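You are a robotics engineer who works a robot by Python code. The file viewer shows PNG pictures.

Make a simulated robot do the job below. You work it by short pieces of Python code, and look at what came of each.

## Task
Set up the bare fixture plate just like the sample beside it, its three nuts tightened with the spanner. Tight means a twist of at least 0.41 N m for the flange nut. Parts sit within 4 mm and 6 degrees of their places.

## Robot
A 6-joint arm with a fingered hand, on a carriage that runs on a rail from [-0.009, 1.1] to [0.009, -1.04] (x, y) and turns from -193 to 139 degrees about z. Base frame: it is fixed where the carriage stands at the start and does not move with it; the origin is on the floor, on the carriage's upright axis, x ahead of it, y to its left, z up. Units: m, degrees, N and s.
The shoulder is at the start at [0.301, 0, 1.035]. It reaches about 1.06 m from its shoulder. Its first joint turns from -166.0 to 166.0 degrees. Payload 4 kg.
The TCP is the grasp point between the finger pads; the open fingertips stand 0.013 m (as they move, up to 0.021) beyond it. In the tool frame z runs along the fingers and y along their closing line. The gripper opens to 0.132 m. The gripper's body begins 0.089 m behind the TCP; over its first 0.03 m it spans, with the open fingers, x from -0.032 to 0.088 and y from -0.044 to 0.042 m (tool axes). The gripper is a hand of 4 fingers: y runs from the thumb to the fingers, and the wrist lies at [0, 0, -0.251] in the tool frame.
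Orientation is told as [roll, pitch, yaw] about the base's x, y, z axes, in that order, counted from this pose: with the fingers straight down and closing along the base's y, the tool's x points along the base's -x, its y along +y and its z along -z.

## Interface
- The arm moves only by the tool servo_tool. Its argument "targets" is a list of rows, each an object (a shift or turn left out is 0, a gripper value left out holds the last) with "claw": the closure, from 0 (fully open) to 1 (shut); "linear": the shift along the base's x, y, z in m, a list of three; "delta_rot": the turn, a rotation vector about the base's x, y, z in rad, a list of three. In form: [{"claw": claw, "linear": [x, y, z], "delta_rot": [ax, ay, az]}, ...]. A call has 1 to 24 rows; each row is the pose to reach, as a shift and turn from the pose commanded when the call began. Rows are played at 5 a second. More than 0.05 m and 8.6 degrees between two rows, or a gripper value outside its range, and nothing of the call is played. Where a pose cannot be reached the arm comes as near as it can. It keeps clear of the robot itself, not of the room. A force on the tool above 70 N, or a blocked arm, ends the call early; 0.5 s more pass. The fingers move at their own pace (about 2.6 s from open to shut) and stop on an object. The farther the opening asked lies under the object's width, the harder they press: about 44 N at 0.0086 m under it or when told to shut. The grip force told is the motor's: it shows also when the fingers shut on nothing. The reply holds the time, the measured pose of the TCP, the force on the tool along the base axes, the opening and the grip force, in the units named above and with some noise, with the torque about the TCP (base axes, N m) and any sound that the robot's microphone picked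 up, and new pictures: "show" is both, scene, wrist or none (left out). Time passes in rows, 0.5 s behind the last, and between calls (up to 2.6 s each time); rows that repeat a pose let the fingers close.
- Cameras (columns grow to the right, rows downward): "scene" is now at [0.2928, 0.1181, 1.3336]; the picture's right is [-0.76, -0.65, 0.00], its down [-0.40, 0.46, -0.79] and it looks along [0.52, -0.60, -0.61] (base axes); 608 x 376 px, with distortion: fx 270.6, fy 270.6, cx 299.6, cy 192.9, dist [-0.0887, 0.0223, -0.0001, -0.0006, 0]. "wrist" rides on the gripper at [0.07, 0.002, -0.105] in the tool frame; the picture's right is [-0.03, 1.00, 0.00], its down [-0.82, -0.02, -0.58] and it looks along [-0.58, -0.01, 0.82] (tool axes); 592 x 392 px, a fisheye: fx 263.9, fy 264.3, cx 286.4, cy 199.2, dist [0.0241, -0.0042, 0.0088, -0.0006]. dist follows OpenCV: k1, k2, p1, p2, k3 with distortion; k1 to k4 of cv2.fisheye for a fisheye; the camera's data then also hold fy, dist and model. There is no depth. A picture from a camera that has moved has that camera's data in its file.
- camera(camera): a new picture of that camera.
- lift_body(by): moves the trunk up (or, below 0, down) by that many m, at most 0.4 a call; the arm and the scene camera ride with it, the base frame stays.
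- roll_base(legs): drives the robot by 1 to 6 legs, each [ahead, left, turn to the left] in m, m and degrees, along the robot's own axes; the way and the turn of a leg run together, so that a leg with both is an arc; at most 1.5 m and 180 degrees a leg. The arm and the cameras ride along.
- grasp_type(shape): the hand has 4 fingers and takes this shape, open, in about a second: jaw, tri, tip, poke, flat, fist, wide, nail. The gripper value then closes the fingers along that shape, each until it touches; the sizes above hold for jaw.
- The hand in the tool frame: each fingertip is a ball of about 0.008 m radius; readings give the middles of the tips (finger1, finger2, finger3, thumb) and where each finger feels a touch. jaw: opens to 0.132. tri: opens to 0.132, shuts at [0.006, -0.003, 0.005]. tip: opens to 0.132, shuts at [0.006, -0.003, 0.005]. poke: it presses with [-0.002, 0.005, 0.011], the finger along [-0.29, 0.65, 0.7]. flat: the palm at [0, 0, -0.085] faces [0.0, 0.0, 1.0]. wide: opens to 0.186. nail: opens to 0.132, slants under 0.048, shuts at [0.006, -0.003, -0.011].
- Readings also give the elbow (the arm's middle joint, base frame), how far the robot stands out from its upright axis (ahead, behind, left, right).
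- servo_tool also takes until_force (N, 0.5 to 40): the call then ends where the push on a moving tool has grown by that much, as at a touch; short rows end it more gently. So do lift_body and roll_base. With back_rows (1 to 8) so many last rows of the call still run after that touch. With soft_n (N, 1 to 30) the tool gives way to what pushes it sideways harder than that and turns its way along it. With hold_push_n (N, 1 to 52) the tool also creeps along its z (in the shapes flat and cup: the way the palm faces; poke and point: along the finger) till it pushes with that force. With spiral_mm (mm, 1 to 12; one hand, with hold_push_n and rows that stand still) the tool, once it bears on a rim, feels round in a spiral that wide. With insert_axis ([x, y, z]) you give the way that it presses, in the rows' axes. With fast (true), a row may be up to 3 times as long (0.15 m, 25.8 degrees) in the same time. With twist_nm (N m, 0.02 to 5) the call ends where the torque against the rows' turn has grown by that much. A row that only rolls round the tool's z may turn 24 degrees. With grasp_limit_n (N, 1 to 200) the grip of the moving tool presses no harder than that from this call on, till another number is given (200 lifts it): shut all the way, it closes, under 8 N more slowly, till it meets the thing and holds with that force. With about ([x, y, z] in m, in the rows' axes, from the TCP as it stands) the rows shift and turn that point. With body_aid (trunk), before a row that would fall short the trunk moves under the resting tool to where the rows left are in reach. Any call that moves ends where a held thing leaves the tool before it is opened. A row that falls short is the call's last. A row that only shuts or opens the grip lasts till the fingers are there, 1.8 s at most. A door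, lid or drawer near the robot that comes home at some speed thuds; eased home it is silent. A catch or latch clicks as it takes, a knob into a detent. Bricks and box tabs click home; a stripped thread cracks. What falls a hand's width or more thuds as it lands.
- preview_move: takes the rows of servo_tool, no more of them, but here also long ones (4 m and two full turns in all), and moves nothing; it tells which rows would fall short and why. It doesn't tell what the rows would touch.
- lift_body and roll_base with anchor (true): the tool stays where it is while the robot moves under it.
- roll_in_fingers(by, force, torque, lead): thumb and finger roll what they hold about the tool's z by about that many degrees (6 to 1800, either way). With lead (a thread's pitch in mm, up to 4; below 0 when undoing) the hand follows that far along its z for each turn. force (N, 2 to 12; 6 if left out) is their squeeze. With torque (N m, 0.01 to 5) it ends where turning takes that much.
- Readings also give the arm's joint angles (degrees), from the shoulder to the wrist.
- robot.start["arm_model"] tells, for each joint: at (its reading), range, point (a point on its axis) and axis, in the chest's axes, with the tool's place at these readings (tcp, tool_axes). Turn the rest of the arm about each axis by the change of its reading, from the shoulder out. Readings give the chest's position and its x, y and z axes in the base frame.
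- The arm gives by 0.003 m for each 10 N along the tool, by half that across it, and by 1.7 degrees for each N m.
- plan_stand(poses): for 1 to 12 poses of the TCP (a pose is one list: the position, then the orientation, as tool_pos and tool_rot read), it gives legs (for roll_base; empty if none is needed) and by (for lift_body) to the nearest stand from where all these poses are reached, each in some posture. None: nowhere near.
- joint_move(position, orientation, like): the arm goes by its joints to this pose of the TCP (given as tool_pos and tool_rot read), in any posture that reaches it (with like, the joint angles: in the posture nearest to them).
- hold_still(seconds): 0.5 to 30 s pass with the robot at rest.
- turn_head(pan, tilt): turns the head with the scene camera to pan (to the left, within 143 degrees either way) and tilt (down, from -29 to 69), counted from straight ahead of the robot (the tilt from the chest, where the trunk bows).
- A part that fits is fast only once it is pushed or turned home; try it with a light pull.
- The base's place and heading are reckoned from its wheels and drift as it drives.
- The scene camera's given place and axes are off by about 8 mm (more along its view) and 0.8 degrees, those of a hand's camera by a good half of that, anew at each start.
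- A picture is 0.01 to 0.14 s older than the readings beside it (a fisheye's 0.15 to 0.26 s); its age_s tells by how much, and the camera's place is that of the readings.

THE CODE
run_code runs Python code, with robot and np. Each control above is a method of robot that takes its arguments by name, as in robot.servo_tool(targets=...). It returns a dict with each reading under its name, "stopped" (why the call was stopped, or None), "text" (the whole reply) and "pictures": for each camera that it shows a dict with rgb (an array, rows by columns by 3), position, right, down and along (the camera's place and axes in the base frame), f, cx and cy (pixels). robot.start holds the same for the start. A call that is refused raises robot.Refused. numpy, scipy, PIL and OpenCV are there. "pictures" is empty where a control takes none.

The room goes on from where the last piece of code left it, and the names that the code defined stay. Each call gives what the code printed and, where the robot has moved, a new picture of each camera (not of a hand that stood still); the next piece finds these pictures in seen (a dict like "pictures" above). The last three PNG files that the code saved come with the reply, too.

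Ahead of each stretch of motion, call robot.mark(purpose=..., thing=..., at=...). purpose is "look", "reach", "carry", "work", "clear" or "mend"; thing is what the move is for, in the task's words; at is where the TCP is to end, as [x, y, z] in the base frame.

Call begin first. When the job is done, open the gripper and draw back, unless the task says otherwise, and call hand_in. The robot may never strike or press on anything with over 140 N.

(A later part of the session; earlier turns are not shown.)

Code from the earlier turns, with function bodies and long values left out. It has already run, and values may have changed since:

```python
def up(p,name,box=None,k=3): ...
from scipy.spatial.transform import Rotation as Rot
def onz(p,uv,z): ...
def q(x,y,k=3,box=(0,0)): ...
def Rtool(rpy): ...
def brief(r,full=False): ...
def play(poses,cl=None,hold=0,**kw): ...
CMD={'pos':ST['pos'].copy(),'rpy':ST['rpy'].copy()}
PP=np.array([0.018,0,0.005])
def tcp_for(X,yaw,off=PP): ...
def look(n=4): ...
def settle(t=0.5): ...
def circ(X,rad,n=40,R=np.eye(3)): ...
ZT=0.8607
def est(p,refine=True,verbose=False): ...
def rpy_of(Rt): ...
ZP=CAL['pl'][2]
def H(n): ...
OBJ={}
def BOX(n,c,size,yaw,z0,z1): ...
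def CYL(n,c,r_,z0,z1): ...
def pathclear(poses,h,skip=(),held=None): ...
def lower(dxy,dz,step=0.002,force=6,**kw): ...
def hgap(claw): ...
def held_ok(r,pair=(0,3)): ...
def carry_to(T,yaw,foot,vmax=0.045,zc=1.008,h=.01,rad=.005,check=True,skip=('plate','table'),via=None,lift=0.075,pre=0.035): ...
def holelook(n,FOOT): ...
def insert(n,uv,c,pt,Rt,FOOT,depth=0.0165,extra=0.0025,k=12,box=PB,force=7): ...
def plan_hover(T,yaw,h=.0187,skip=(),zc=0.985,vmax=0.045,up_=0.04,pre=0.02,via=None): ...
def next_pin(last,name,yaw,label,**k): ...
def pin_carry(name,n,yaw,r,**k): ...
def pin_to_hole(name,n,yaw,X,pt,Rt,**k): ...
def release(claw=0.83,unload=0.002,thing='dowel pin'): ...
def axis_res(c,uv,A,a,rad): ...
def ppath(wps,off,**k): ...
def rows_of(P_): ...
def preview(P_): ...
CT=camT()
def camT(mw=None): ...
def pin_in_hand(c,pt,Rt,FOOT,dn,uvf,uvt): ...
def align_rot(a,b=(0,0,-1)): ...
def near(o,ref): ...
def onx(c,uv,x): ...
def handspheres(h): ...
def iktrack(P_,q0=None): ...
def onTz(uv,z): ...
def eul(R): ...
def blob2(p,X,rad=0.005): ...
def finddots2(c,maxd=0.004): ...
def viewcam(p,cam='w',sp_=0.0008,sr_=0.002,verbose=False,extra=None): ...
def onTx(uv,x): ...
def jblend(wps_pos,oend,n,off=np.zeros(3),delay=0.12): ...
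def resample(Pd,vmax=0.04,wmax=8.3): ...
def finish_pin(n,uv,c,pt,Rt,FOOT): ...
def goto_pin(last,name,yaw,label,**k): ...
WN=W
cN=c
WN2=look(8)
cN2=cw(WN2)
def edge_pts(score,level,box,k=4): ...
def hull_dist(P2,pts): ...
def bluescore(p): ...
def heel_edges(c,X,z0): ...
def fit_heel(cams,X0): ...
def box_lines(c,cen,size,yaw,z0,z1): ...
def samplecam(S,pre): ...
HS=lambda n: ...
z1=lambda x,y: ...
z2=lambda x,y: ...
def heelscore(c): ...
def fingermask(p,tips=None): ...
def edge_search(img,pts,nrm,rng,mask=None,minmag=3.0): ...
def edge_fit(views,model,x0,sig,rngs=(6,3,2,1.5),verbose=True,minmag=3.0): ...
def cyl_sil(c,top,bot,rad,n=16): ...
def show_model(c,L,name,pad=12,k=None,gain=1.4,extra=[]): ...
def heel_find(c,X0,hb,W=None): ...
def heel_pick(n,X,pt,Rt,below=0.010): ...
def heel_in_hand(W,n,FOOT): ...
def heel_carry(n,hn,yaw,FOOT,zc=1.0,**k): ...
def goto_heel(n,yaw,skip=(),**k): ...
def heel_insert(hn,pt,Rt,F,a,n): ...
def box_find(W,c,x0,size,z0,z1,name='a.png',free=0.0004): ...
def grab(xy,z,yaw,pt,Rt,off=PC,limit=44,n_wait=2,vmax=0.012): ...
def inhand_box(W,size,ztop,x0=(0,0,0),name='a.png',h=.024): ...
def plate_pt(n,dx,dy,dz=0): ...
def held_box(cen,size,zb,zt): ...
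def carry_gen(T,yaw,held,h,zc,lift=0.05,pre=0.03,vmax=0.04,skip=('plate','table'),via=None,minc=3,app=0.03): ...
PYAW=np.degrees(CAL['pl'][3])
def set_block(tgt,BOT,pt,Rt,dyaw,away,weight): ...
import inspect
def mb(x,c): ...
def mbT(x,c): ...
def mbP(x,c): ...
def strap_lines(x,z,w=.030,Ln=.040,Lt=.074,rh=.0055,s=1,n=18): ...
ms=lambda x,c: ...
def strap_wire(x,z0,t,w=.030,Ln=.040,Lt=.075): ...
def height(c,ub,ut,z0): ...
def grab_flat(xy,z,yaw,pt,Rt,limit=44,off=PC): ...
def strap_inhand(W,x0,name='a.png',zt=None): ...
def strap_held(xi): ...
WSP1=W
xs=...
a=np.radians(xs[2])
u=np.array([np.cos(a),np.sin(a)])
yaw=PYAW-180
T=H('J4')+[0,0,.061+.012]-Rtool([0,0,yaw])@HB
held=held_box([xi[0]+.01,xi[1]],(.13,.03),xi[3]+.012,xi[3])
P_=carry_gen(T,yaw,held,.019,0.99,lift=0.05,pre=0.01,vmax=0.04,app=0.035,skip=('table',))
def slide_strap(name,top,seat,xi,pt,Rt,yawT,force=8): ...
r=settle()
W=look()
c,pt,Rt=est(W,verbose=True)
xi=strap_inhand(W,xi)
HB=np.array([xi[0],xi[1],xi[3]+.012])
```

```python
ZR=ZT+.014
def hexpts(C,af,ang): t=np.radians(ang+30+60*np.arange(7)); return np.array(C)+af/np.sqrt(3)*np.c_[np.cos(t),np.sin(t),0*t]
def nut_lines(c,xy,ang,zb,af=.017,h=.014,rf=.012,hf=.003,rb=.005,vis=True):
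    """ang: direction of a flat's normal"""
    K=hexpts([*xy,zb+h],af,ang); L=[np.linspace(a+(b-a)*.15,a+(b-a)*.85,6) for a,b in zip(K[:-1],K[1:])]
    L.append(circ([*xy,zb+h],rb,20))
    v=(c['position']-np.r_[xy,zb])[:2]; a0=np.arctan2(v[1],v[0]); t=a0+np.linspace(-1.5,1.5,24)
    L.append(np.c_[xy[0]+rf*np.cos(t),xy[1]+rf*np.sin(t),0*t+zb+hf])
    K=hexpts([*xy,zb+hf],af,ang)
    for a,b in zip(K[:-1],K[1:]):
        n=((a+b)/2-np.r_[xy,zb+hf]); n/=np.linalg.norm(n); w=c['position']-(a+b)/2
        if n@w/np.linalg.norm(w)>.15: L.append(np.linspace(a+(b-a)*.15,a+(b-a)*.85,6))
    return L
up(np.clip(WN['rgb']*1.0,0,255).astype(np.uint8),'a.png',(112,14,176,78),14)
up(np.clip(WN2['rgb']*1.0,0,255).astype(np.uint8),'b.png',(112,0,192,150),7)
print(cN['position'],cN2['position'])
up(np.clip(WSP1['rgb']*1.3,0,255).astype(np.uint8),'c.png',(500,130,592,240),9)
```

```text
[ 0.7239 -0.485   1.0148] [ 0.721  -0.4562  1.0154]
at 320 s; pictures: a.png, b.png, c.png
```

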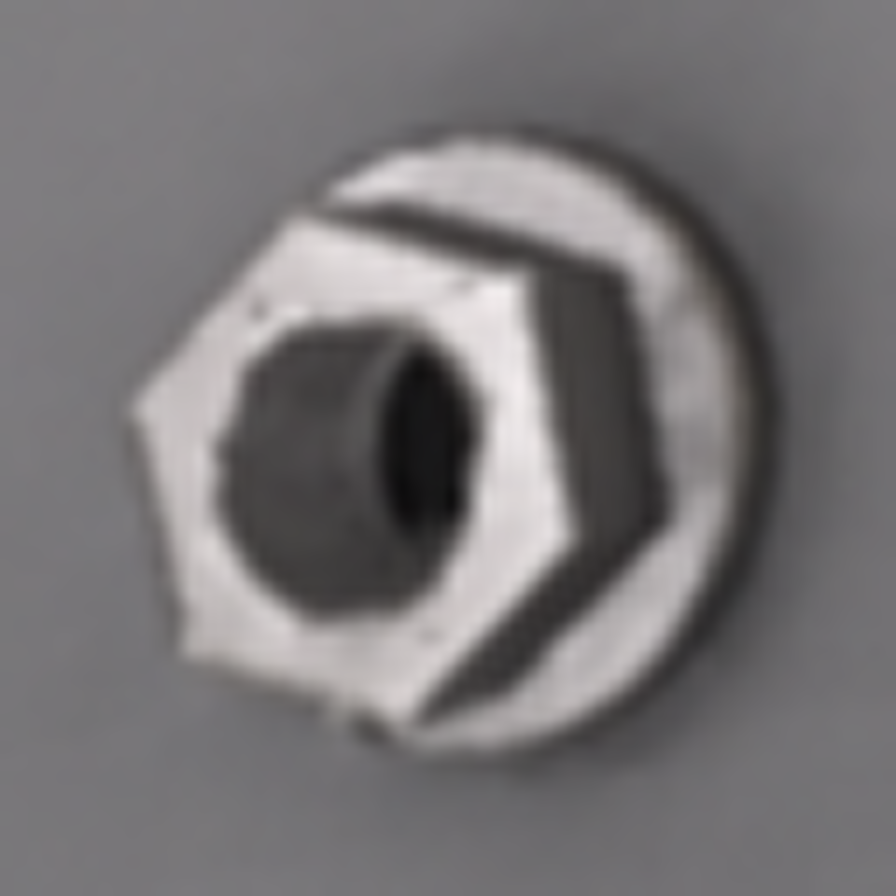

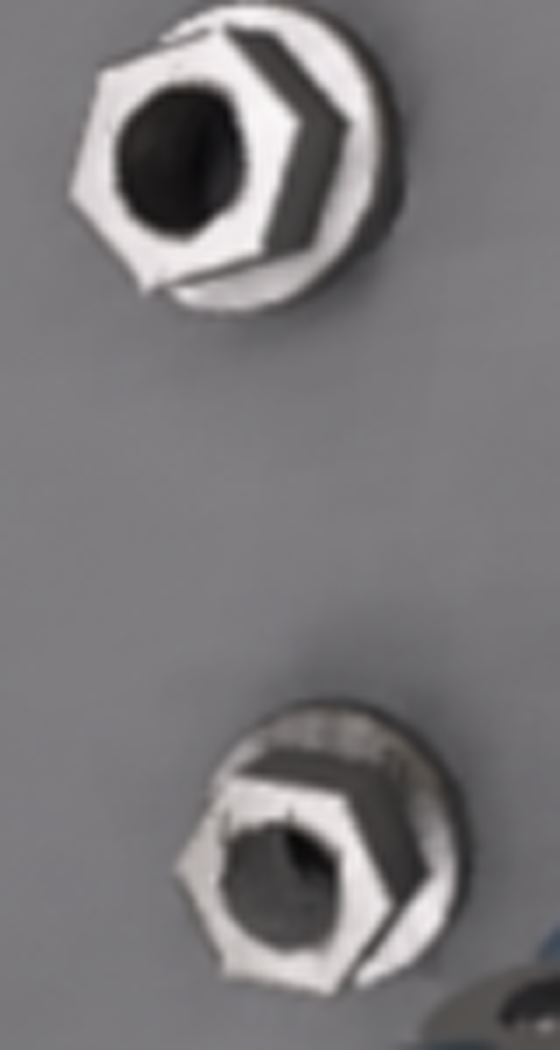

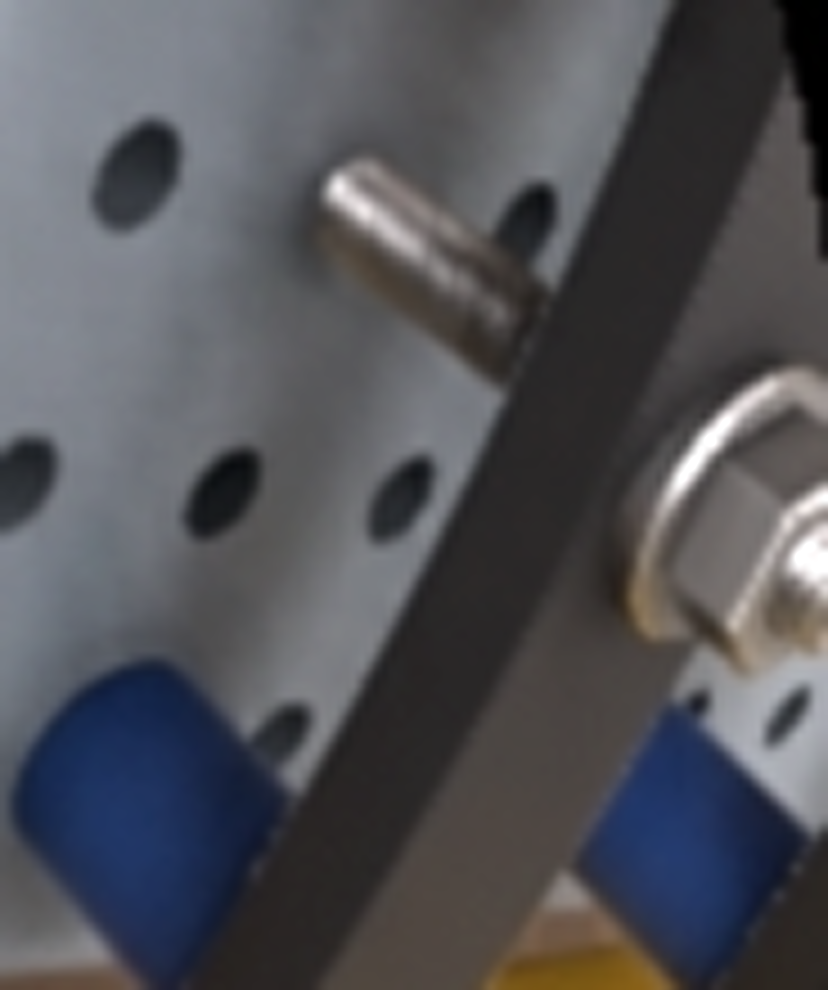

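```python
bxa=(112,14,176,78); bxb=(112,0,192,150)
A_=np.array([q(*p,14,bxa) for p in((300,210),(530,272),(578,540),(408,728),(183,655),(130,408))]).reshape(-1,2)
B_=np.array([q(*p,7,bxb) for p in((235,777),(345,795),(392,905),(335,996),(225,975),(177,868))]).reshape(-1,2)
C_=np.array([q(*p,7,bxb) for p in((222,28),(300,120),(263,252),(147,294),(70,192),(102,72))]).reshape(-1,2)
for z in(0.886,0.888,0.890,0.892):
    a_=onz(cN,A_,z); b_=onz(cN2,B_,z); c_=onz(cN2,C_,z)
    print(z,a_.mean(0),b_.mean(0),[round(np.linalg.norm(k-k.mean(0),axis=1).mean()*np.sqrt(3)*1000,2) for k in(a_,b_,c_)],[np.round(np.mean(np.degrees(np.arctan2(*(k-k.mean(0))[:,1::-1].T))%60),1) for k in(a_,b_,c_)],c_.mean(0))
def mn(x,c): return nut_lines(c,x[:2],x[2],x[3],x[4],x[5],x[6],x[7],x[8])
a_=onz(cN,A_,.888); ang=np.degrees(np.arctan2(*(a_-a_.mean(0))[0,1::-1]))-30
xn=edge_fit([(cN,np.zeros((392,592),np.uint8)),(cN2,np.zeros((392,592),np.uint8))],mn,np.r_[a_.mean(0)[:2],ang,0.875,.017,.013,.012,.003,.0055],[.002,.002,4,.002,.001,.002,.002,.001,.001],rngs=(3,2,1.5,1)); print(xn)
show_model(cN,mn(xn,cN),'a.png',pad=8,gain=1); show_model(cN2,mn(xn,cN2),'b.png',pad=8,gain=1)
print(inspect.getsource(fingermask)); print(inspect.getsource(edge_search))
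```

```text
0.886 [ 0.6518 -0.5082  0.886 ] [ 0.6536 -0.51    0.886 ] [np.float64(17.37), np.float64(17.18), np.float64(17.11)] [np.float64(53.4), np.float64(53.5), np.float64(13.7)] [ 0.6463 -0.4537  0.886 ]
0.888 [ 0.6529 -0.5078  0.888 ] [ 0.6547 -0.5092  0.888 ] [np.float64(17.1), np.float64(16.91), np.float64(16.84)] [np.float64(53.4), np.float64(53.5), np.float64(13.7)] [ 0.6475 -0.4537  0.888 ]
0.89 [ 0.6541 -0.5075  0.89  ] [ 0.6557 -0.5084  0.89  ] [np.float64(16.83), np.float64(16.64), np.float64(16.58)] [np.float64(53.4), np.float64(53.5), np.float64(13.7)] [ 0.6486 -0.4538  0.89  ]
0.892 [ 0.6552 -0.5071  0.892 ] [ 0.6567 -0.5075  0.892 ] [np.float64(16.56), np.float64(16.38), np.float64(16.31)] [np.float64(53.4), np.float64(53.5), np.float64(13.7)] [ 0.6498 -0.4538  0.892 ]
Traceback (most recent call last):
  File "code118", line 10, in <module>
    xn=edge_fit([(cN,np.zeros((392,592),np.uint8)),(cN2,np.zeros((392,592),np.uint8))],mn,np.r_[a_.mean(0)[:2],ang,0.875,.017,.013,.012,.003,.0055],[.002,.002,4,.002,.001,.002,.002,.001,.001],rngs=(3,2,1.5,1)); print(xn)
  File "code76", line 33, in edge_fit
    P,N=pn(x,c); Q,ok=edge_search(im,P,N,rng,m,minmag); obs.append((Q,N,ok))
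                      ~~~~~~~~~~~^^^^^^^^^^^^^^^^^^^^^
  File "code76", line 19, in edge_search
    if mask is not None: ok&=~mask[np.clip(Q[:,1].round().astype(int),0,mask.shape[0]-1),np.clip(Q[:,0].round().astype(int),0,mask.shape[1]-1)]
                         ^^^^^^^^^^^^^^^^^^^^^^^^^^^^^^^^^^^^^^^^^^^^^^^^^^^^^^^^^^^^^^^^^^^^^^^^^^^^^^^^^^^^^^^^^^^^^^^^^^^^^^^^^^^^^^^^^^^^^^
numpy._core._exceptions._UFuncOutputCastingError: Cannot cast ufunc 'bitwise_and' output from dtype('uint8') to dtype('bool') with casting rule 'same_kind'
at 320 s; pictures: none, as the robot has not moved
```

```python
def nut_model(c0,x0):
    """x=(x,y,ang,ztop,af,hexh,rf,rb)"""
    K=hexpts([x0[0],x0[1],x0[3]-x0[5]],x0[4],x0[2]); vis=[]
    for a,b in zip(K[:-1],K[1:]):
        n=((a+b)/2-np.r_[x0[:2],K[0,2]]); n/=np.linalg.norm(n); w=c0['position']-(a+b)/2; vis.append(n@w/np.linalg.norm(w)>.15)
    v=(c0['position'][:2]-np.array(x0[:2])); a0=np.arctan2(v[1],v[0])
    def m(x,c):
        K=hexpts([x[0],x[1],x[3]],x[4],x[2]); L=[np.linspace(a+(b-a)*.15,a+(b-a)*.85,6) for a,b in zip(K[:-1],K[1:])]
        L.append(circ([x[0],x[1],x[3]],x[7],20)); t=a0+np.linspace(-1.5,1.5,24)
        L.append(np.c_[x[0]+x[6]*np.cos(t),x[1]+x[6]*np.sin(t),0*t+x[3]-x[5]])
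        K=K-[0,0,x[5]]
        return L+[np.linspace(a+(b-a)*.15,a+(b-a)*.85,6) for a,b,s_ in zip(K[:-1],K[1:],vis) if s_]
    return m
for cc,K_,nm in((cN,A_,'a.png'),(cN2,B_,'b.png'),(cN2,C_,'c.png')):
    a_=onz(cc,K_,.888); ang=np.degrees(np.arctan2(*(a_-a_.mean(0))[0,1::-1]))-30
    x0=np.r_[a_.mean(0)[:2],ang,.888,.017,.009,.012,.0053]; m=nut_model(cc,x0)
    xn=edge_fit([(cc,None)],m,x0,[.001,.001,3,.0001,.001,.002,.002,.001],rngs=(2.5,2,1.5,1)); print(xn)
    show_model(cc,m(xn,cc)+[circ([xn[0],xn[1],ZR],xn[6])],nm,pad=8,gain=1,k=11)
```

```text
edge fit n 98 med res 0.13
[ 0.6529 -0.5078 83.1172  0.888   0.0166  0.0086  0.0116  0.0056]
edge fit n 92 med res 0.17
[ 0.6545 -0.5091 83.1119  0.888   0.0166  0.0087  0.0116  0.0055]
edge fit n 89 med res 0.10
[ 0.6474 -0.4537 43.3746  0.888   0.0166  0.0087  0.0115  0.0055]
at 320 s; pictures: a.png, b.png, c.png
```

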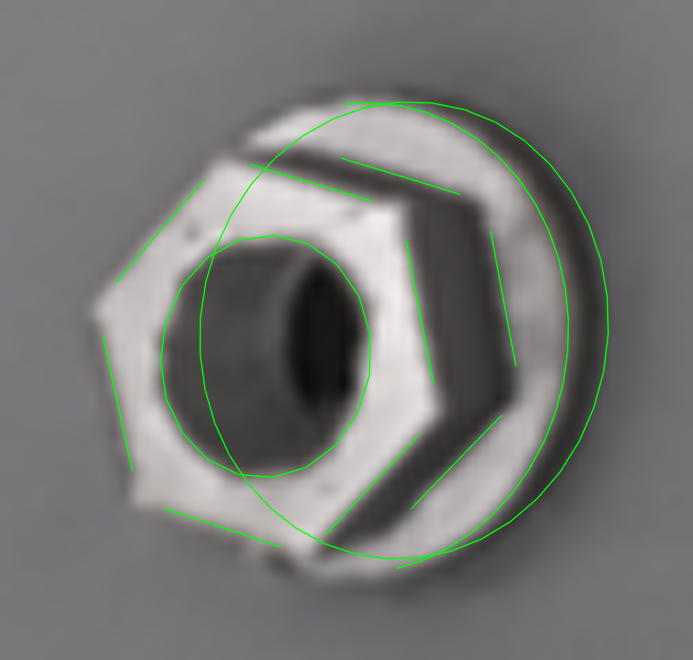

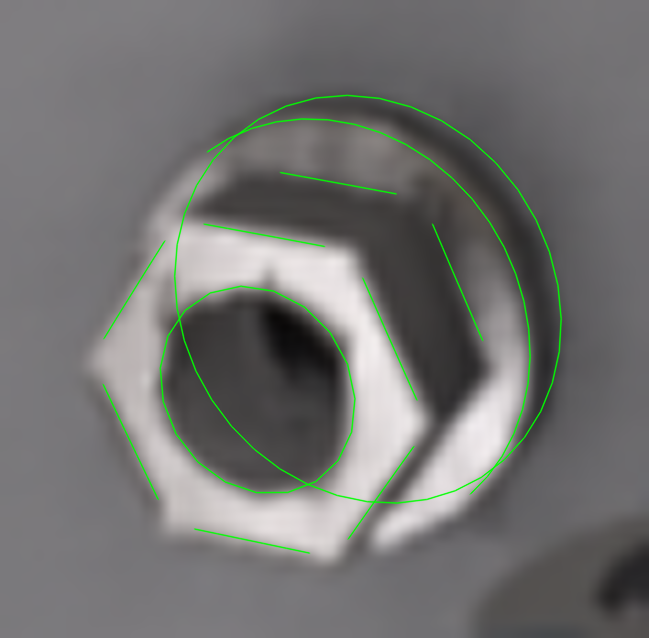

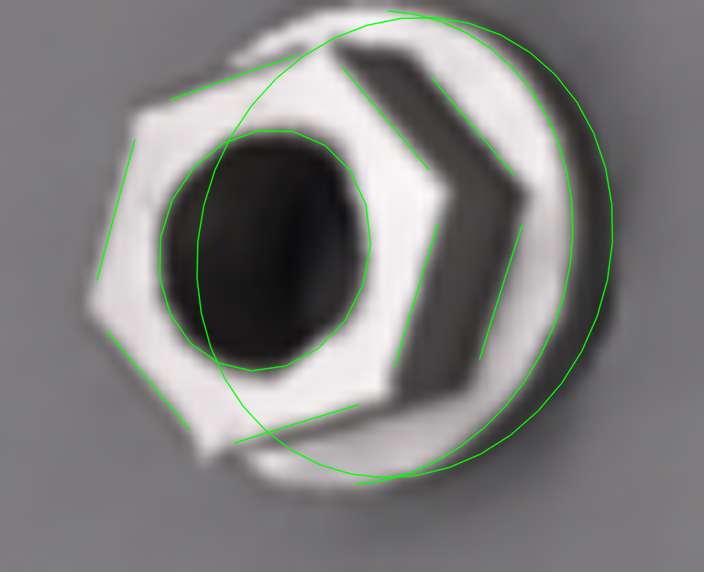

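```python
WSP3=W; cSP3=c
BOX('strapJ4',plate_pt('J4',.010,0),(.128,.03),PYAW,ZP+.032,ZP+.044)
r=release(claw=0.62,unload=0.0,thing='strap clamp')
N1=np.array([0.6480,-0.4537,0.8875])
T=tcp_for(N1+[0,0,.028],-46.6,PP)
P_=plan_hover(T,-46.6,h=.034,skip=('strapJ4',),zc=0.975,up_=0.035,pre=0.018)
cl=[None]*4+[0.76]*(len(P_)-4)
robot.mark(purpose='reach',thing='flange nut',at=list(tcp_for(N1,-46.6,PP)))
r=play(P_,cl); r=settle(); r=settle(); brief(r,1)
W=look(); c,pt,Rt=est(W,refine=False); print(pt,rpy_of(Rt))
x0=np.r_[N1[:2],43.4,.888,.0166,.0087,.0116,.0055]; m=nut_model(c,x0)
xn=edge_fit([(c,fingermask(W))],m,x0,[.003,.003,3,.002,.0001,.0003,.0002,.0002],rngs=(5,3,2,1.5,1)); print(xn)
show_model(c,m(xn,c)+[circ([xn[0],xn[1],xn[3]-.012],.012)],'a.png',pad=25,gain=1)
```

```text
released t 321.3 0.0517 0.0 None [[0.0181, 0.0325, 0.0049], [-0.0179, 0.0331, 0.0057], [-0.0179, -0.0333, 0.0054], [0.0183, -0.0327, 0.0047]]
rows 20 [(17.0, 'nut2'), (17.4, 'studJ4'), (18.6, 'studJ4')] q4 112.9 133.3 q7 -53.6 112.9
t 326.7 | stopped None | tool_pos [0.6593, -0.4657, 0.9196] | tool_rot [-0.1, 0.0, -46.7] | ft_force [-0.7, 0.3, 0.3] | wrist_torque [-0.01, -0.02, 0.03] | gripper_width 0.0319 | finger_force 0.0
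    {'mean force': [0.19, -0.18, 0.15]}
    tips [[0.0184, 0.0233, 0.0054], [-0.0181, 0.0239, 0.0055], [-0.0182, -0.0241, 0.0051], [0.0174, -0.0236, 0.0047]] q [10.3, 8.6, 0.0, 134.4, -0.2, 36.9, -53.4]
[ 0.6608 -0.4669  0.9201] [ -0.0732  -0.0968 -46.6379]
edge fit n 92 med res 0.16
[ 0.6496 -0.4533 42.7294  0.8874  0.0166  0.0087  0.0116  0.0056]
at 327 s; pictures: scene, wrist, a.png
```

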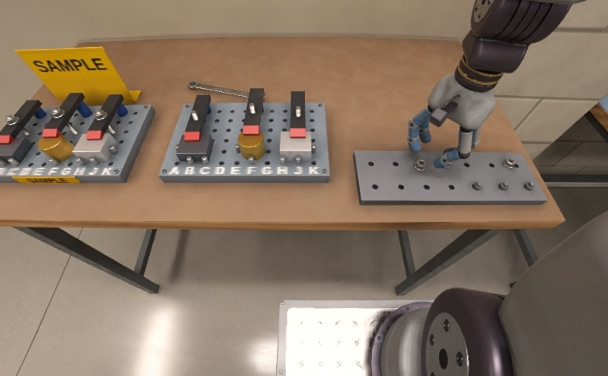

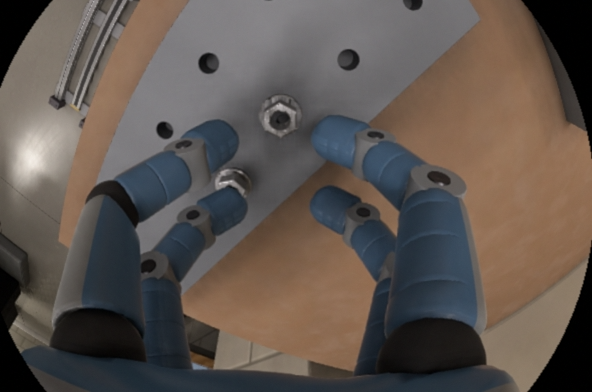

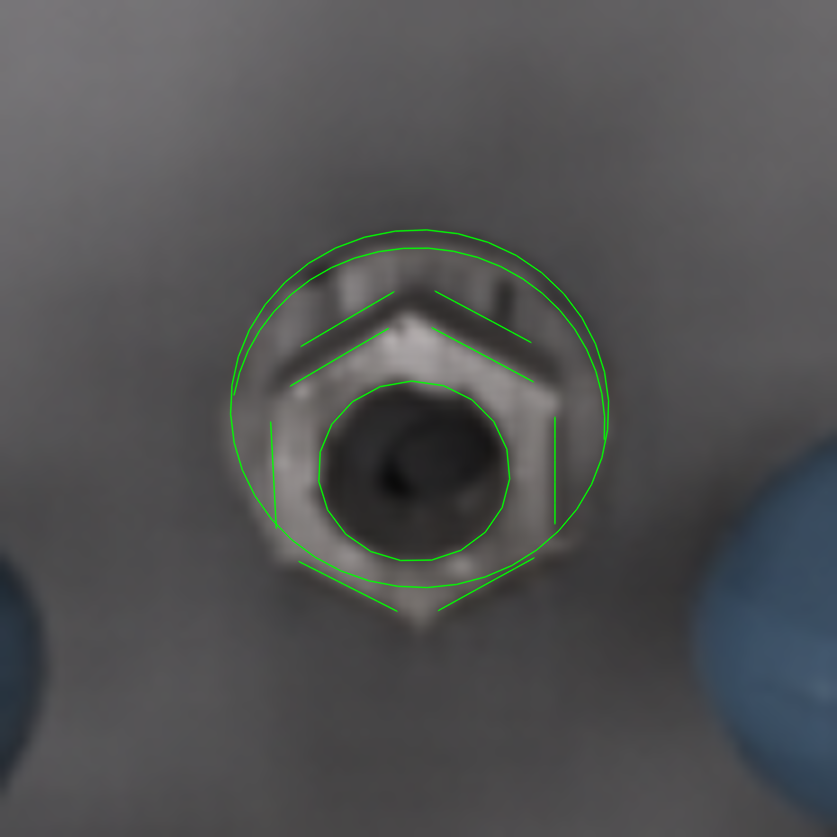

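```python
hs=onz(c,np.array([[208.3,62.3],[348.3,59.3],[165,129.5]]),0.8755); print(hs,np.linalg.norm(hs[0]-hs[1])/np.sqrt(2),np.linalg.norm(hs[0]-hs[2]))
CYL('nut2',[0.6545,-0.5085],.012,ZT,.888); OBJ.pop('nut1')
X=np.r_[xn[:2],0.8868]; yawN=xn[2]-90+60
o=CMD['rpy']+[0,0,yawN-rpy_of(Rt)[2]]
f0=CMD['pos']+Rtool(CMD['rpy'])@PP; dlt=X-(pt+Rt@PP)
P_,cl=ppath([(f0+dlt+[0,0,.016],CMD['rpy']+(o-CMD['rpy'])*.85),(f0+dlt+[0,0,.008],o),(f0+dlt,o)],PP,vmax=0.006,wmax=8,smooth=0.004)
print(len(P_),pathclear(P_,.024,('table','rack')))
r=play(P_); r=settle(); brief(r,1)
W=look(); c,pt,Rt=est(W,refine=False); print(pt,rpy_of(Rt))
m=nut_model(c,xn); xn2=edge_fit([(c,fingermask(W))],m,xn,[.003,.003,3,.002,.0001,.0003,.0002,.0002],rngs=(4,3,2,1.5,1)); print(xn2)
print('nut top in tool',Rt.T@(np.r_[xn2[:2],xn2[3]]-pt))
show_model(c,m(xn2,c)+[circ([xn2[0],xn2[1],xn2[3]-.012],.012)],'a.png',pad=45,gain=1.2)
```

```text
[[ 0.5998 -0.456   0.8755]
 [ 0.6554 -0.4047  0.8755]
 [ 0.6007 -0.5065  0.8755]] 0.05346310697242427 0.05055232281207308
11 [(4.9, 'nut2'), (5.3, 'nut2'), (5.7, 'nut2')]
t 329.7 | stopped None | tool_pos [0.6658, -0.4491, 0.8925] | tool_rot [-0.2, -0.1, 12.5] | ft_force [0.1, 0.5, 3.3] | wrist_torque [0.01, 0.0, -0.01] | gripper_width 0.0322 | finger_force 0.0
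    {'mean force': [0.26, -0.01, 2.45], 'touch': [[0.0187, 0.0229, 0.0144], [-0.0179, 0.0232, 0.0137], [-0.0161, -0.0234, 0.0145], None]}
    tips [[0.0184, 0.0233, 0.0054], [-0.0181, 0.0239, 0.0055], [-0.0182, -0.0241, 0.0051], [0.0174, -0.0236, 0.0047]] q [7.3, 12.5, 0.0, 135.2, -0.3, 32.1, -109.8]
[ 0.6668 -0.4486  0.892 ] [-0.2924 -0.0862 12.6818]
edge fit n 90 med res 0.21
[ 0.648  -0.4524 43.3235  0.8901  0.0167  0.0079  0.0114  0.0054]
nut top in tool [0.0192 0.0004 0.0019]
at 330 s; pictures: scene, wrist, a.png
```

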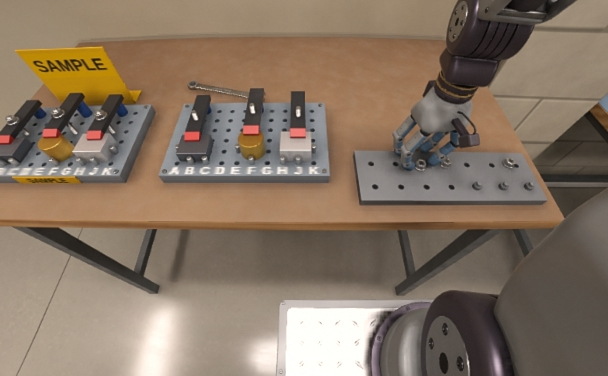

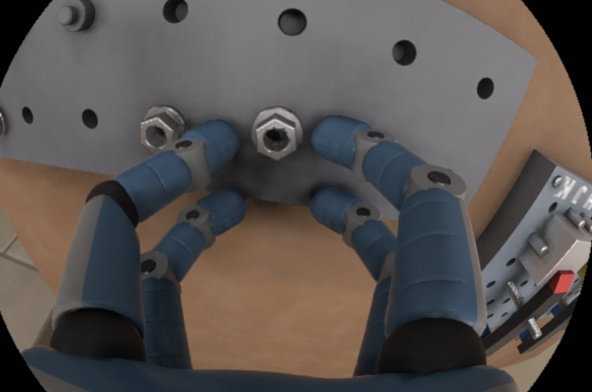

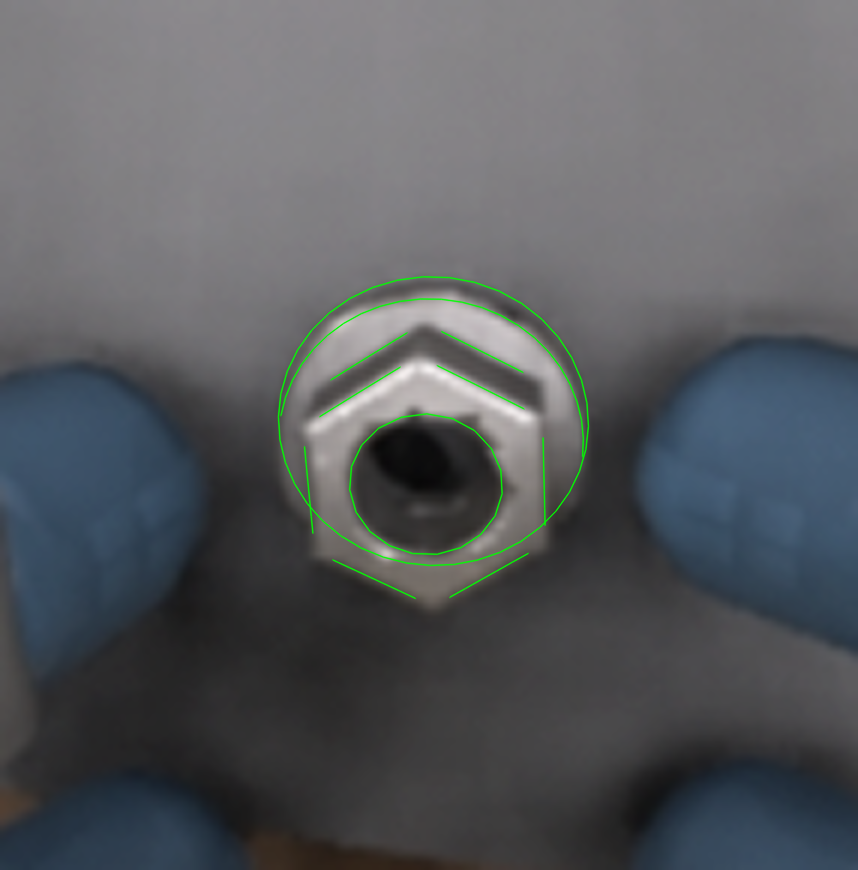

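```python
ZR=0.878; BOX('rack',[0.631,-0.512],(.121,.371),0.5,ZT,ZR)
for k_,p_ in(('nut2',[0.653,-0.5078]),('nut3',[0.6567,-0.6448])): CYL(k_,p_,.012,ZT,.890)
b=np.r_[CMD['pos']+Rt@np.array([0.0009,0,0])+[0,0,0.0016],CMD['rpy']]
r=play(np.array([b,b]),[None,1.0],grasp_limit_n=20); r=settle(); brief(r,1)
W=look(); c,pt,Rt=est(W,refine=False); print(pt,rpy_of(Rt))
m=nut_model(c,xn2); xn3=edge_fit([(c,None)],m,xn2,[.003,.003,3,.001,.0001,.0003,.0002,.0002],rngs=(4,3,2,1.5,1)); print(xn3)
print('nut top in tool',Rt.T@(np.r_[xn3[:2],xn3[3]]-pt))
show_model(c,m(xn3,c)+[circ([xn3[0],xn3[1],xn3[3]-.012],.012)],'a.png',pad=30,gain=1.2)
```

```text
t 331.7 | stopped None | tool_pos [0.6651, -0.4487, 0.8936] | tool_rot [-0.2, 0.0, 12.5] | ft_force [-0.9, 0.5, 0.0] | wrist_torque [0.01, -0.02, -0.03] | gripper_width 0.0089 | finger_force 19.6
    {'mean force': [0.24, -0.08, 0.14], 'touch': [[0.0184, 0.0105, 0.0063], None, None, [0.0175, -0.0083, 0.0048]]}
    tips [[0.0179, 0.0145, 0.0038], [-0.0182, 0.0047, 0.0043], [-0.0177, -0.0043, 0.004], [0.0179, -0.0131, 0.0045]] q [7.3, 12.2, 0.0, 135.3, -0.3, 32.4, -109.7]
[ 0.666  -0.4483  0.8929] [-0.2713 -0.06   12.5671]
edge fit n 89 med res 0.24
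[ 0.6483 -0.4528 43.5382  0.89    0.0167  0.0077  0.0114  0.0054]
nut top in tool [ 0.0183 -0.0005  0.0029]
at 332 s; pictures: scene, wrist, a.png
```

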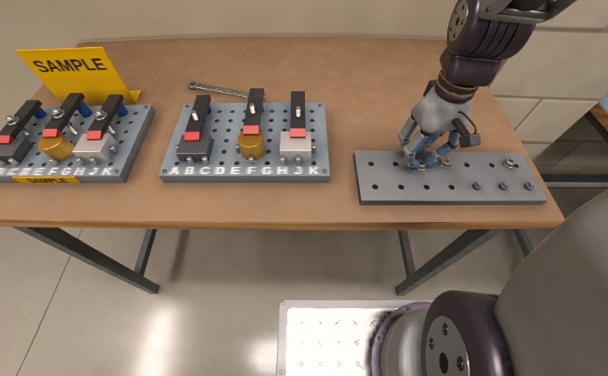

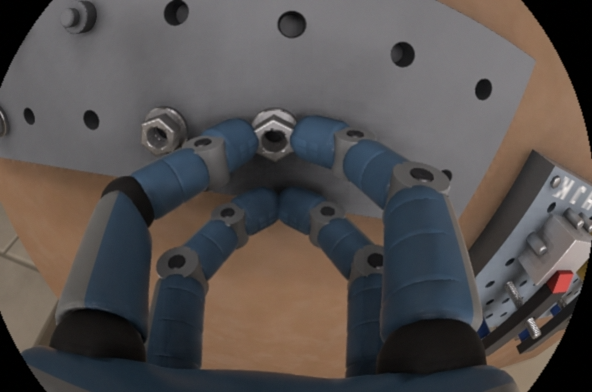

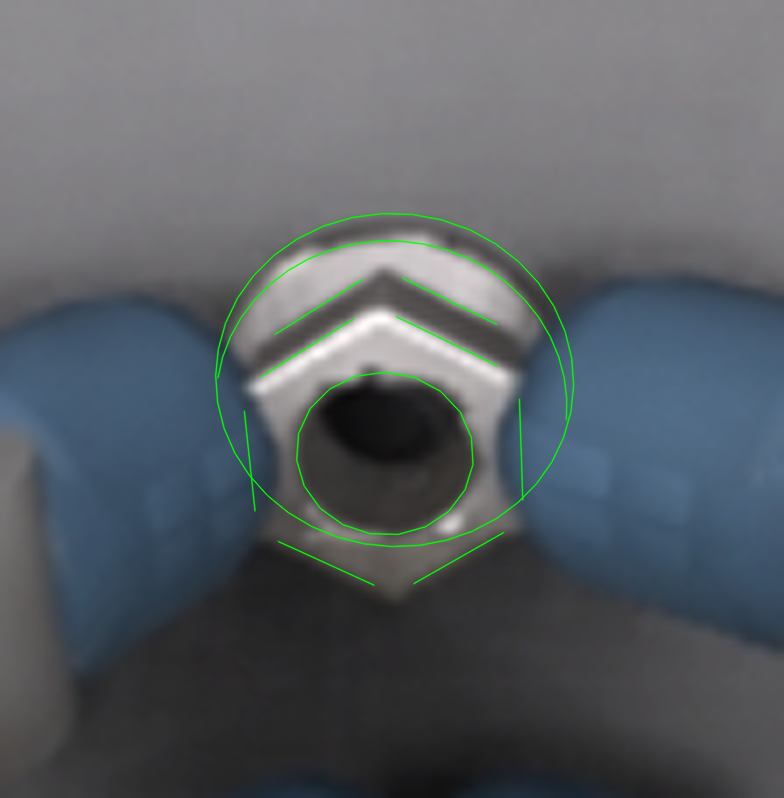

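```python
NB=np.array([0.0183,-0.0003,0.0149]); yaw=20
T=H('B4')+[0,0,.053+.009]-Rtool([0,0,yaw])@NB
held=held_box(NB,(.024,.024),NB[2],NB[2]-.012)
P_=carry_gen(T,yaw,held,.014,0.99,lift=0.05,pre=0.015,vmax=0.04,app=0.03,skip=('table','rack'))
robot.mark(purpose='carry',thing='flange nut',at=list(T-[0,0,.009]))
r=play(P_); r=settle(); brief(r,1)
def nut_inhand(W,x0,name='a.png',rngs=(4,3,2,1.5,1)):
    """x=(x,y,ang,ztop) in the tool frame (z down)"""
    cT=dict(CT); cT['rgb']=W['rgb']
    def m(x,c):
        Rr=Rot.from_rotvec(np.radians([x[4],x[5],0])).as_matrix(); C=np.array([x[0],x[1],x[3]])
        K=hexpts([0,0,0],.0167,x[2]); L=[]; 
        for i,(a,b) in enumerate(zip(K[:-1],K[1:])):
            if use[i]: L.append(np.linspace(a+(b-a)*.12,a+(b-a)*.88,7))
            if use[i] and front[i]: L.append(np.linspace(a+(b-a)*.12,a+(b-a)*.88,7)+[0,0,.0083])
        L.append(circ([0,0,0],.0055,24)); t=np.linspace(-.9,.9,18); L.append(np.c_[.0116*np.cos(t),.0116*np.sin(t),0*t+.0083])
        return [l@Rr.T+C for l in L]
    K=hexpts([0,0,0],.0167,x0[2]); mid=(K[:-1]+K[1:])/2; use=np.abs(mid[:,1])<.0072; front=mid[:,0]>.004
    x=edge_fit([(cT,None)],m,np.r_[x0[:4],0,0],[.002,.002,5,.001,3,3],rngs=rngs)
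    show_model(cT,m(x,cT),name,pad=28,gain=1.15); print('nut in hand',x); return x
try: Rot
except NameError:
    from scipy.spatial.transform import Rotation as Rot
W=look(6); c,pt,Rt=est(W,verbose=True); print(pt,rpy_of(Rt))
xi=nut_inhand(W,[.0183,-.0003,90,.0029])
NB=np.array([xi[0],xi[1],xi[3]])+Rot.from_rotvec(np.radians([xi[4],xi[5],0])).apply([0,0,.012]); print(NB,'nut-stud',(pt+Rt@NB-H('B4')-[0,0,.053])*1000)
show_model(c,[circ(H('B4')+[0,0,z_],.005) for z_ in(.053,.036)],'b.png',pad=35,gain=1.3)
```

```text
rows 16 [(9.1, 'held-studB4'), (12.3, 'nut2'), (13.0, 'held-studB4')] q4max 135.0 q7 -111.0 -68.0
t 336.3 | stopped None | tool_pos [0.7528, 0.0078, 0.9612] | tool_rot [-0.1, 0.0, 19.9] | ft_force [0.6, -0.5, -0.8] | wrist_torque [-0.01, -0.01, 0.0] | gripper_width 0.0092 | finger_force 20.1
    {'mean force': [0.07, -0.16, -0.33], 'touch': [[0.0185, 0.0098, 0.0059], None, None, [0.0179, -0.0078, 0.0051]]}
    tips [[0.0179, 0.0145, 0.0038], [-0.0182, 0.0047, 0.0043], [-0.0177, -0.0043, 0.004], [0.0179, -0.0131, 0.0045]] q [-42.4, 32.8, 0.0, 87.9, 0.0, 59.4, -67.6]
viewcam n 10 e [-0.33 -0.25 -0.35  0.55 -0.97  1.28] rms 0.049
[0.7522 0.0072 0.9606] [-0.0638  0.1151 20.0027]
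edge fit n 82 med res 0.29
nut in hand [ 0.0182  0.     89.4772  0.0025  1.7236 -0.9156]
[ 0.018  -0.0003  0.0145] nut-stud [0.2855 0.1361 8.6585]
at 336 s; pictures: scene, wrist, a.png, b.png
```

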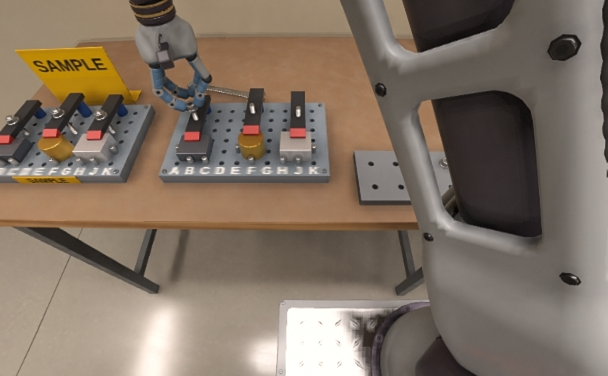

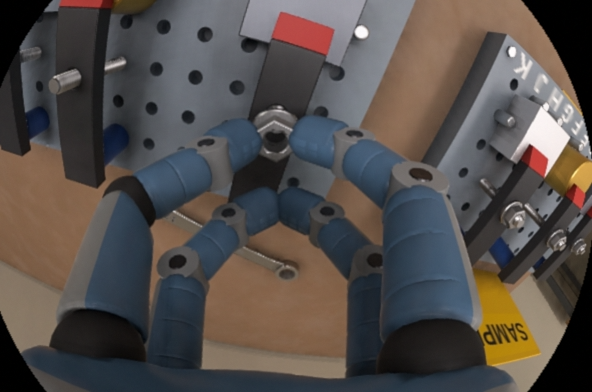

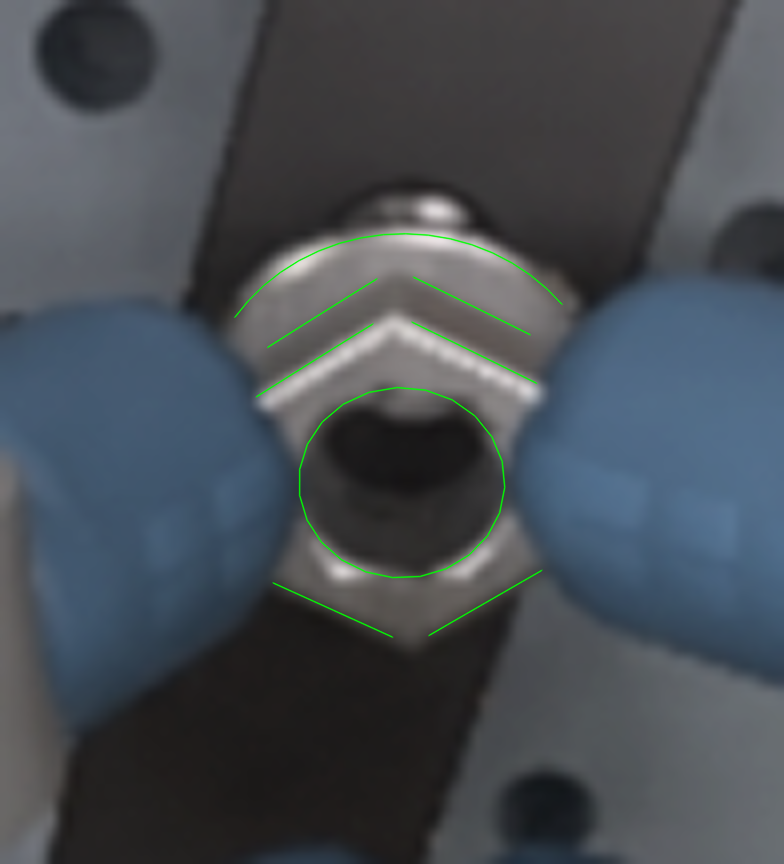

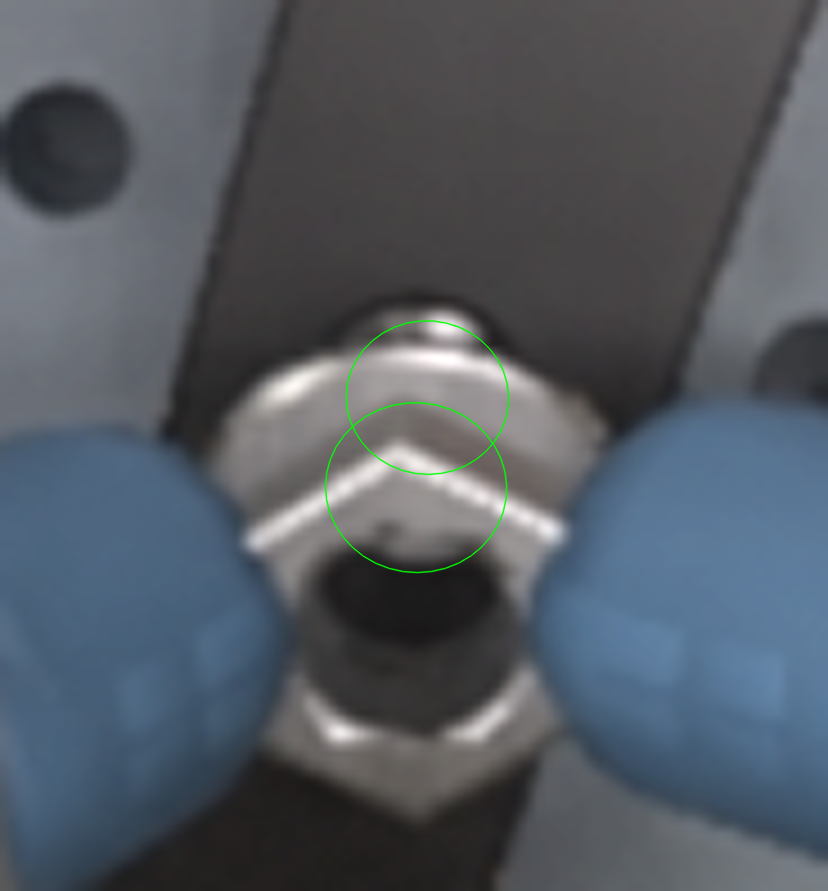

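```python
WSP4=W; cSP4=c
def seat_nut(name,top,NB,pt,Rt,deep=0.008,force=3):
    dlt=H(name)+[0,0,top]-(pt+Rt@NB); b=np.r_[CMD['pos']+dlt,CMD['rpy']]
    zs=[.005,.003,.0015]+list(-np.arange(0,deep+1e-6,.001))
    r=play(np.array([b+[0,0,z,0,0,0] for z in zs]),None,0,until_force=force); brief(r); return r
r=seat_nut('B4',.053,NB,pt,Rt)
r=settle(); brief(r,1)
W=look(6); c,pt,Rt=est(W,verbose=True); print(pt,rpy_of(Rt))
xi=nut_inhand(W,xi)
NB=np.array([xi[0],xi[1],xi[3]])+Rot.from_rotvec(np.radians([xi[4],xi[5],0])).apply([0,0,.012]); print(NB,'nut-stud',(pt+Rt@NB-H('B4')-[0,0,.053])*1000)
```

```text
t 339.0 | stopped None | tool_pos [0.7515, 0.0073, 0.9445] | tool_rot [-0.1, 0.0, 19.9] | ft_force [1.0, 0.5, 0.3] | wrist_torque [-0.01, 0.0, 0.03] | gripper_width 0.0092 | finger_force 19.8
    {'touch': [[0.0181, 0.0094, 0.0059], None, None, [0.0178, -0.0079, 0.0051]], "joints allow a turn about the tool's z of": [240.0, -100.0]}
t 339.5 | stopped None | tool_pos [0.7515, 0.0073, 0.9443] | tool_rot [-0.1, 0.1, 19.9] | ft_force [-0.4, 0.1, -1.1] | wrist_torque [-0.03, 0.01, -0.02] | gripper_width 0.0092 | finger_force 20.0
    {'mean force': [0.2, 0.25, -0.34], 'touch': [[0.0187, 0.0099, 0.0067], None, None, [0.0183, -0.0076, 0.0048]]}
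    tips [[0.0179, 0.0145, 0.0038], [-0.0182, 0.0047, 0.0043], [-0.0177, -0.0043, 0.004], [0.0179, -0.0131, 0.0045]] q [-42.5, 33.7, 0.0, 89.0, -0.1, 57.3, -67.6]
viewcam n 9 e [-1.14 -0.84 -0.09  2.21  0.62 -0.7 ] rms 0.039
[0.7513 0.0073 0.9434] [-0.1614  0.1235 19.9933]
edge fit n 84 med res 0.27
nut in hand [ 0.0184  0.0001 89.4433  0.002   1.89   -1.0588]
[ 0.0182 -0.0003  0.0139] nut-stud [-0.732   0.1737 -8.0138]
at 340 s; pictures: scene, wrist, a.png
```

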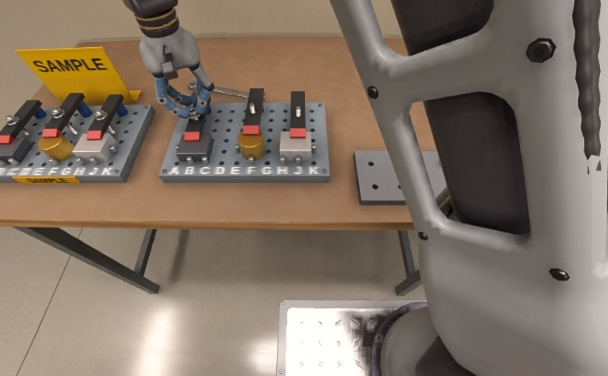

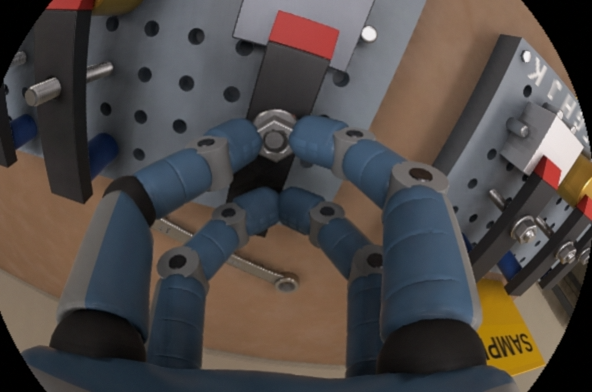

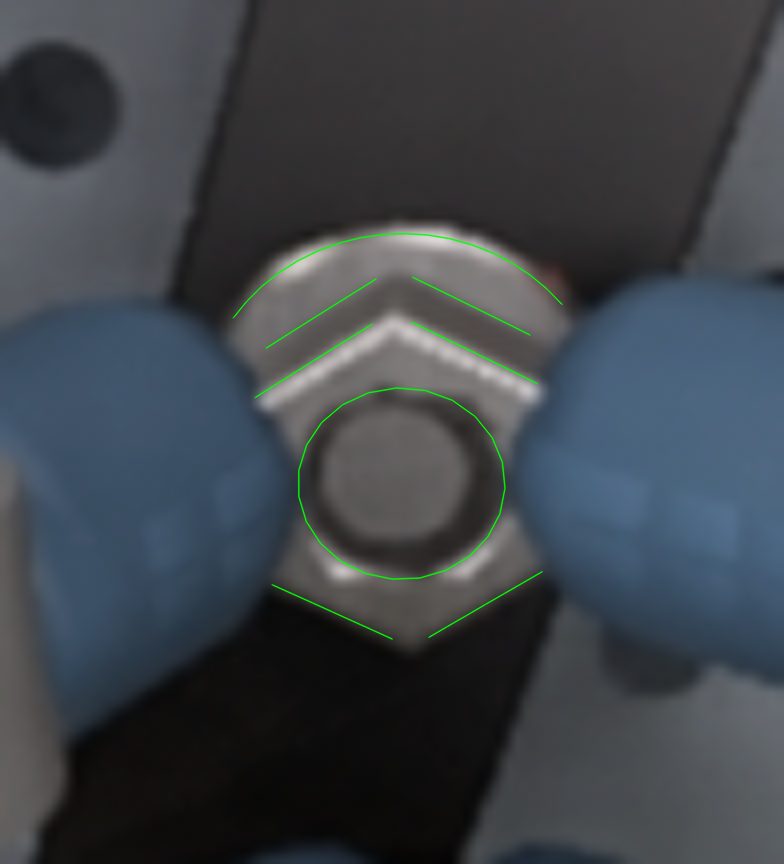

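```python
r=lower([0.0003,-0.0001],-0.011,step=0.001,force=3); brief(r); print(r['text'])
r=settle(); brief(r,1)
W=look(6); c,pt,Rt=est(W,verbose=True); print(pt,rpy_of(Rt))
xi=nut_inhand(W,xi)
NB=np.array([xi[0],xi[1],xi[3]])+Rot.from_rotvec(np.radians([xi[4],xi[5],0])).apply([0,0,.012]); print(NB,'nut-plate',(pt+Rt@NB-H('B4'))*1000)
```

```text
t 341.3 | stopped stopped in row 6: the force on the tool changed by as much as was asked; the commanded pose now lies on the row's line, as far along as the tool got | tool_pos [0.752, 0.0071, 0.9406] | tool_rot [0.1, 0.1, 20.0] | ft_force [1.2, 0.2, -0.6] | wrist_torque [0.06, 0.0, 0.01] | gripper_width 0.0092 | finger_force 19.7
    {'touch': [[0.018, 0.0095, 0.0084], None, None, [0.0175, -0.0091, 0.0051]], "joints allow a turn about the tool's z of": [240.0, -100.0], 'stopped in row 6': "the force on the tool changed by as much as was asked; the commanded pose now lies on the row's line, as far along as the tool got"}
t: 341.3
tool_pos: [0.752, 0.0071, 0.9406]
tool_rot: [0.1, 0.1, 20.0]
ft_force: [1.2, 0.2, -0.6]
wrist_torque: [0.06, 0.0, 0.01]
gripper_width: 0.0092
finger_force: 19.7
shape: tip
fingertips: [[0.0179, 0.0145, 0.0038], [-0.0182, 0.0047, 0.0043], [-0.0177, -0.0043, 0.004], [0.0179, -0.0131, 0.0045]]
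touch: [[0.018, 0.0095, 0.0084], -, -, [0.0175, -0.0091, 0.0051]]
joint angles: [-42.4, 33.9, 0.0, 89.2, 0.1, 56.9, -67.8]
elbow: [0.5044, -0.2192, 1.3639]
joints allow a turn about the tool's z of: [240.0, -100.0]
trunk travel left (down, up): [-0.35, 0.278]
robot x, y, heading: [0.0027, -0.4004, -0.0]
stands out: [0.811, 0.3, 1.732, 0.87]
chest position: [0.3032, -0.4001, 1.0348]
chest axes: [[1.0, -0.0014, 0.0], [0.0014, 1.0, 0.0], [0.0, 0.0, 1.0]]
head pan, tilt: [0.0, 57.9]
stopped in row 6: the force on the tool changed by as much as was asked; the commanded pose now lies on the row's line, as far along as the tool got
t 341.8 | stopped None | tool_pos [0.752, 0.0071, 0.9406] | tool_rot [0.1, 0.1, 20.0] | ft_force [0.7, -0.1, -0.4] | wrist_torque [0.12, 0.02, 0.03] | gripper_width 0.0092 | finger_force 20.5
    {'mean force': [0.44, -0.62, 0.1], 'touch': [[0.0186, 0.0102, 0.0082], None, None, [0.0181, -0.0092, 0.0055]]}
    tips [[0.0179, 0.0145, 0.0038], [-0.0182, 0.0047, 0.0043], [-0.0177, -0.0043, 0.004], [0.0179, -0.0131, 0.0045]] q [-42.4, 33.9, 0.0, 89.2, 0.1, 56.9, -67.8]
viewcam n 9 e [-0.06 -0.77 -0.51  1.81 -0.61  1.03] rms 0.039
[0.7518 0.0071 0.9402] [ 0.0098  0.116  20.017 ]
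edge fit n 84 med res 0.30
nut in hand [ 0.0186 -0.0002 89.5481  0.0017  0.5882 -0.9986]
[ 0.0184 -0.0003  0.0137] nut-plate [-0.4763 -0.022  42.0964]
at 342 s; pictures: scene, wrist, a.png
```

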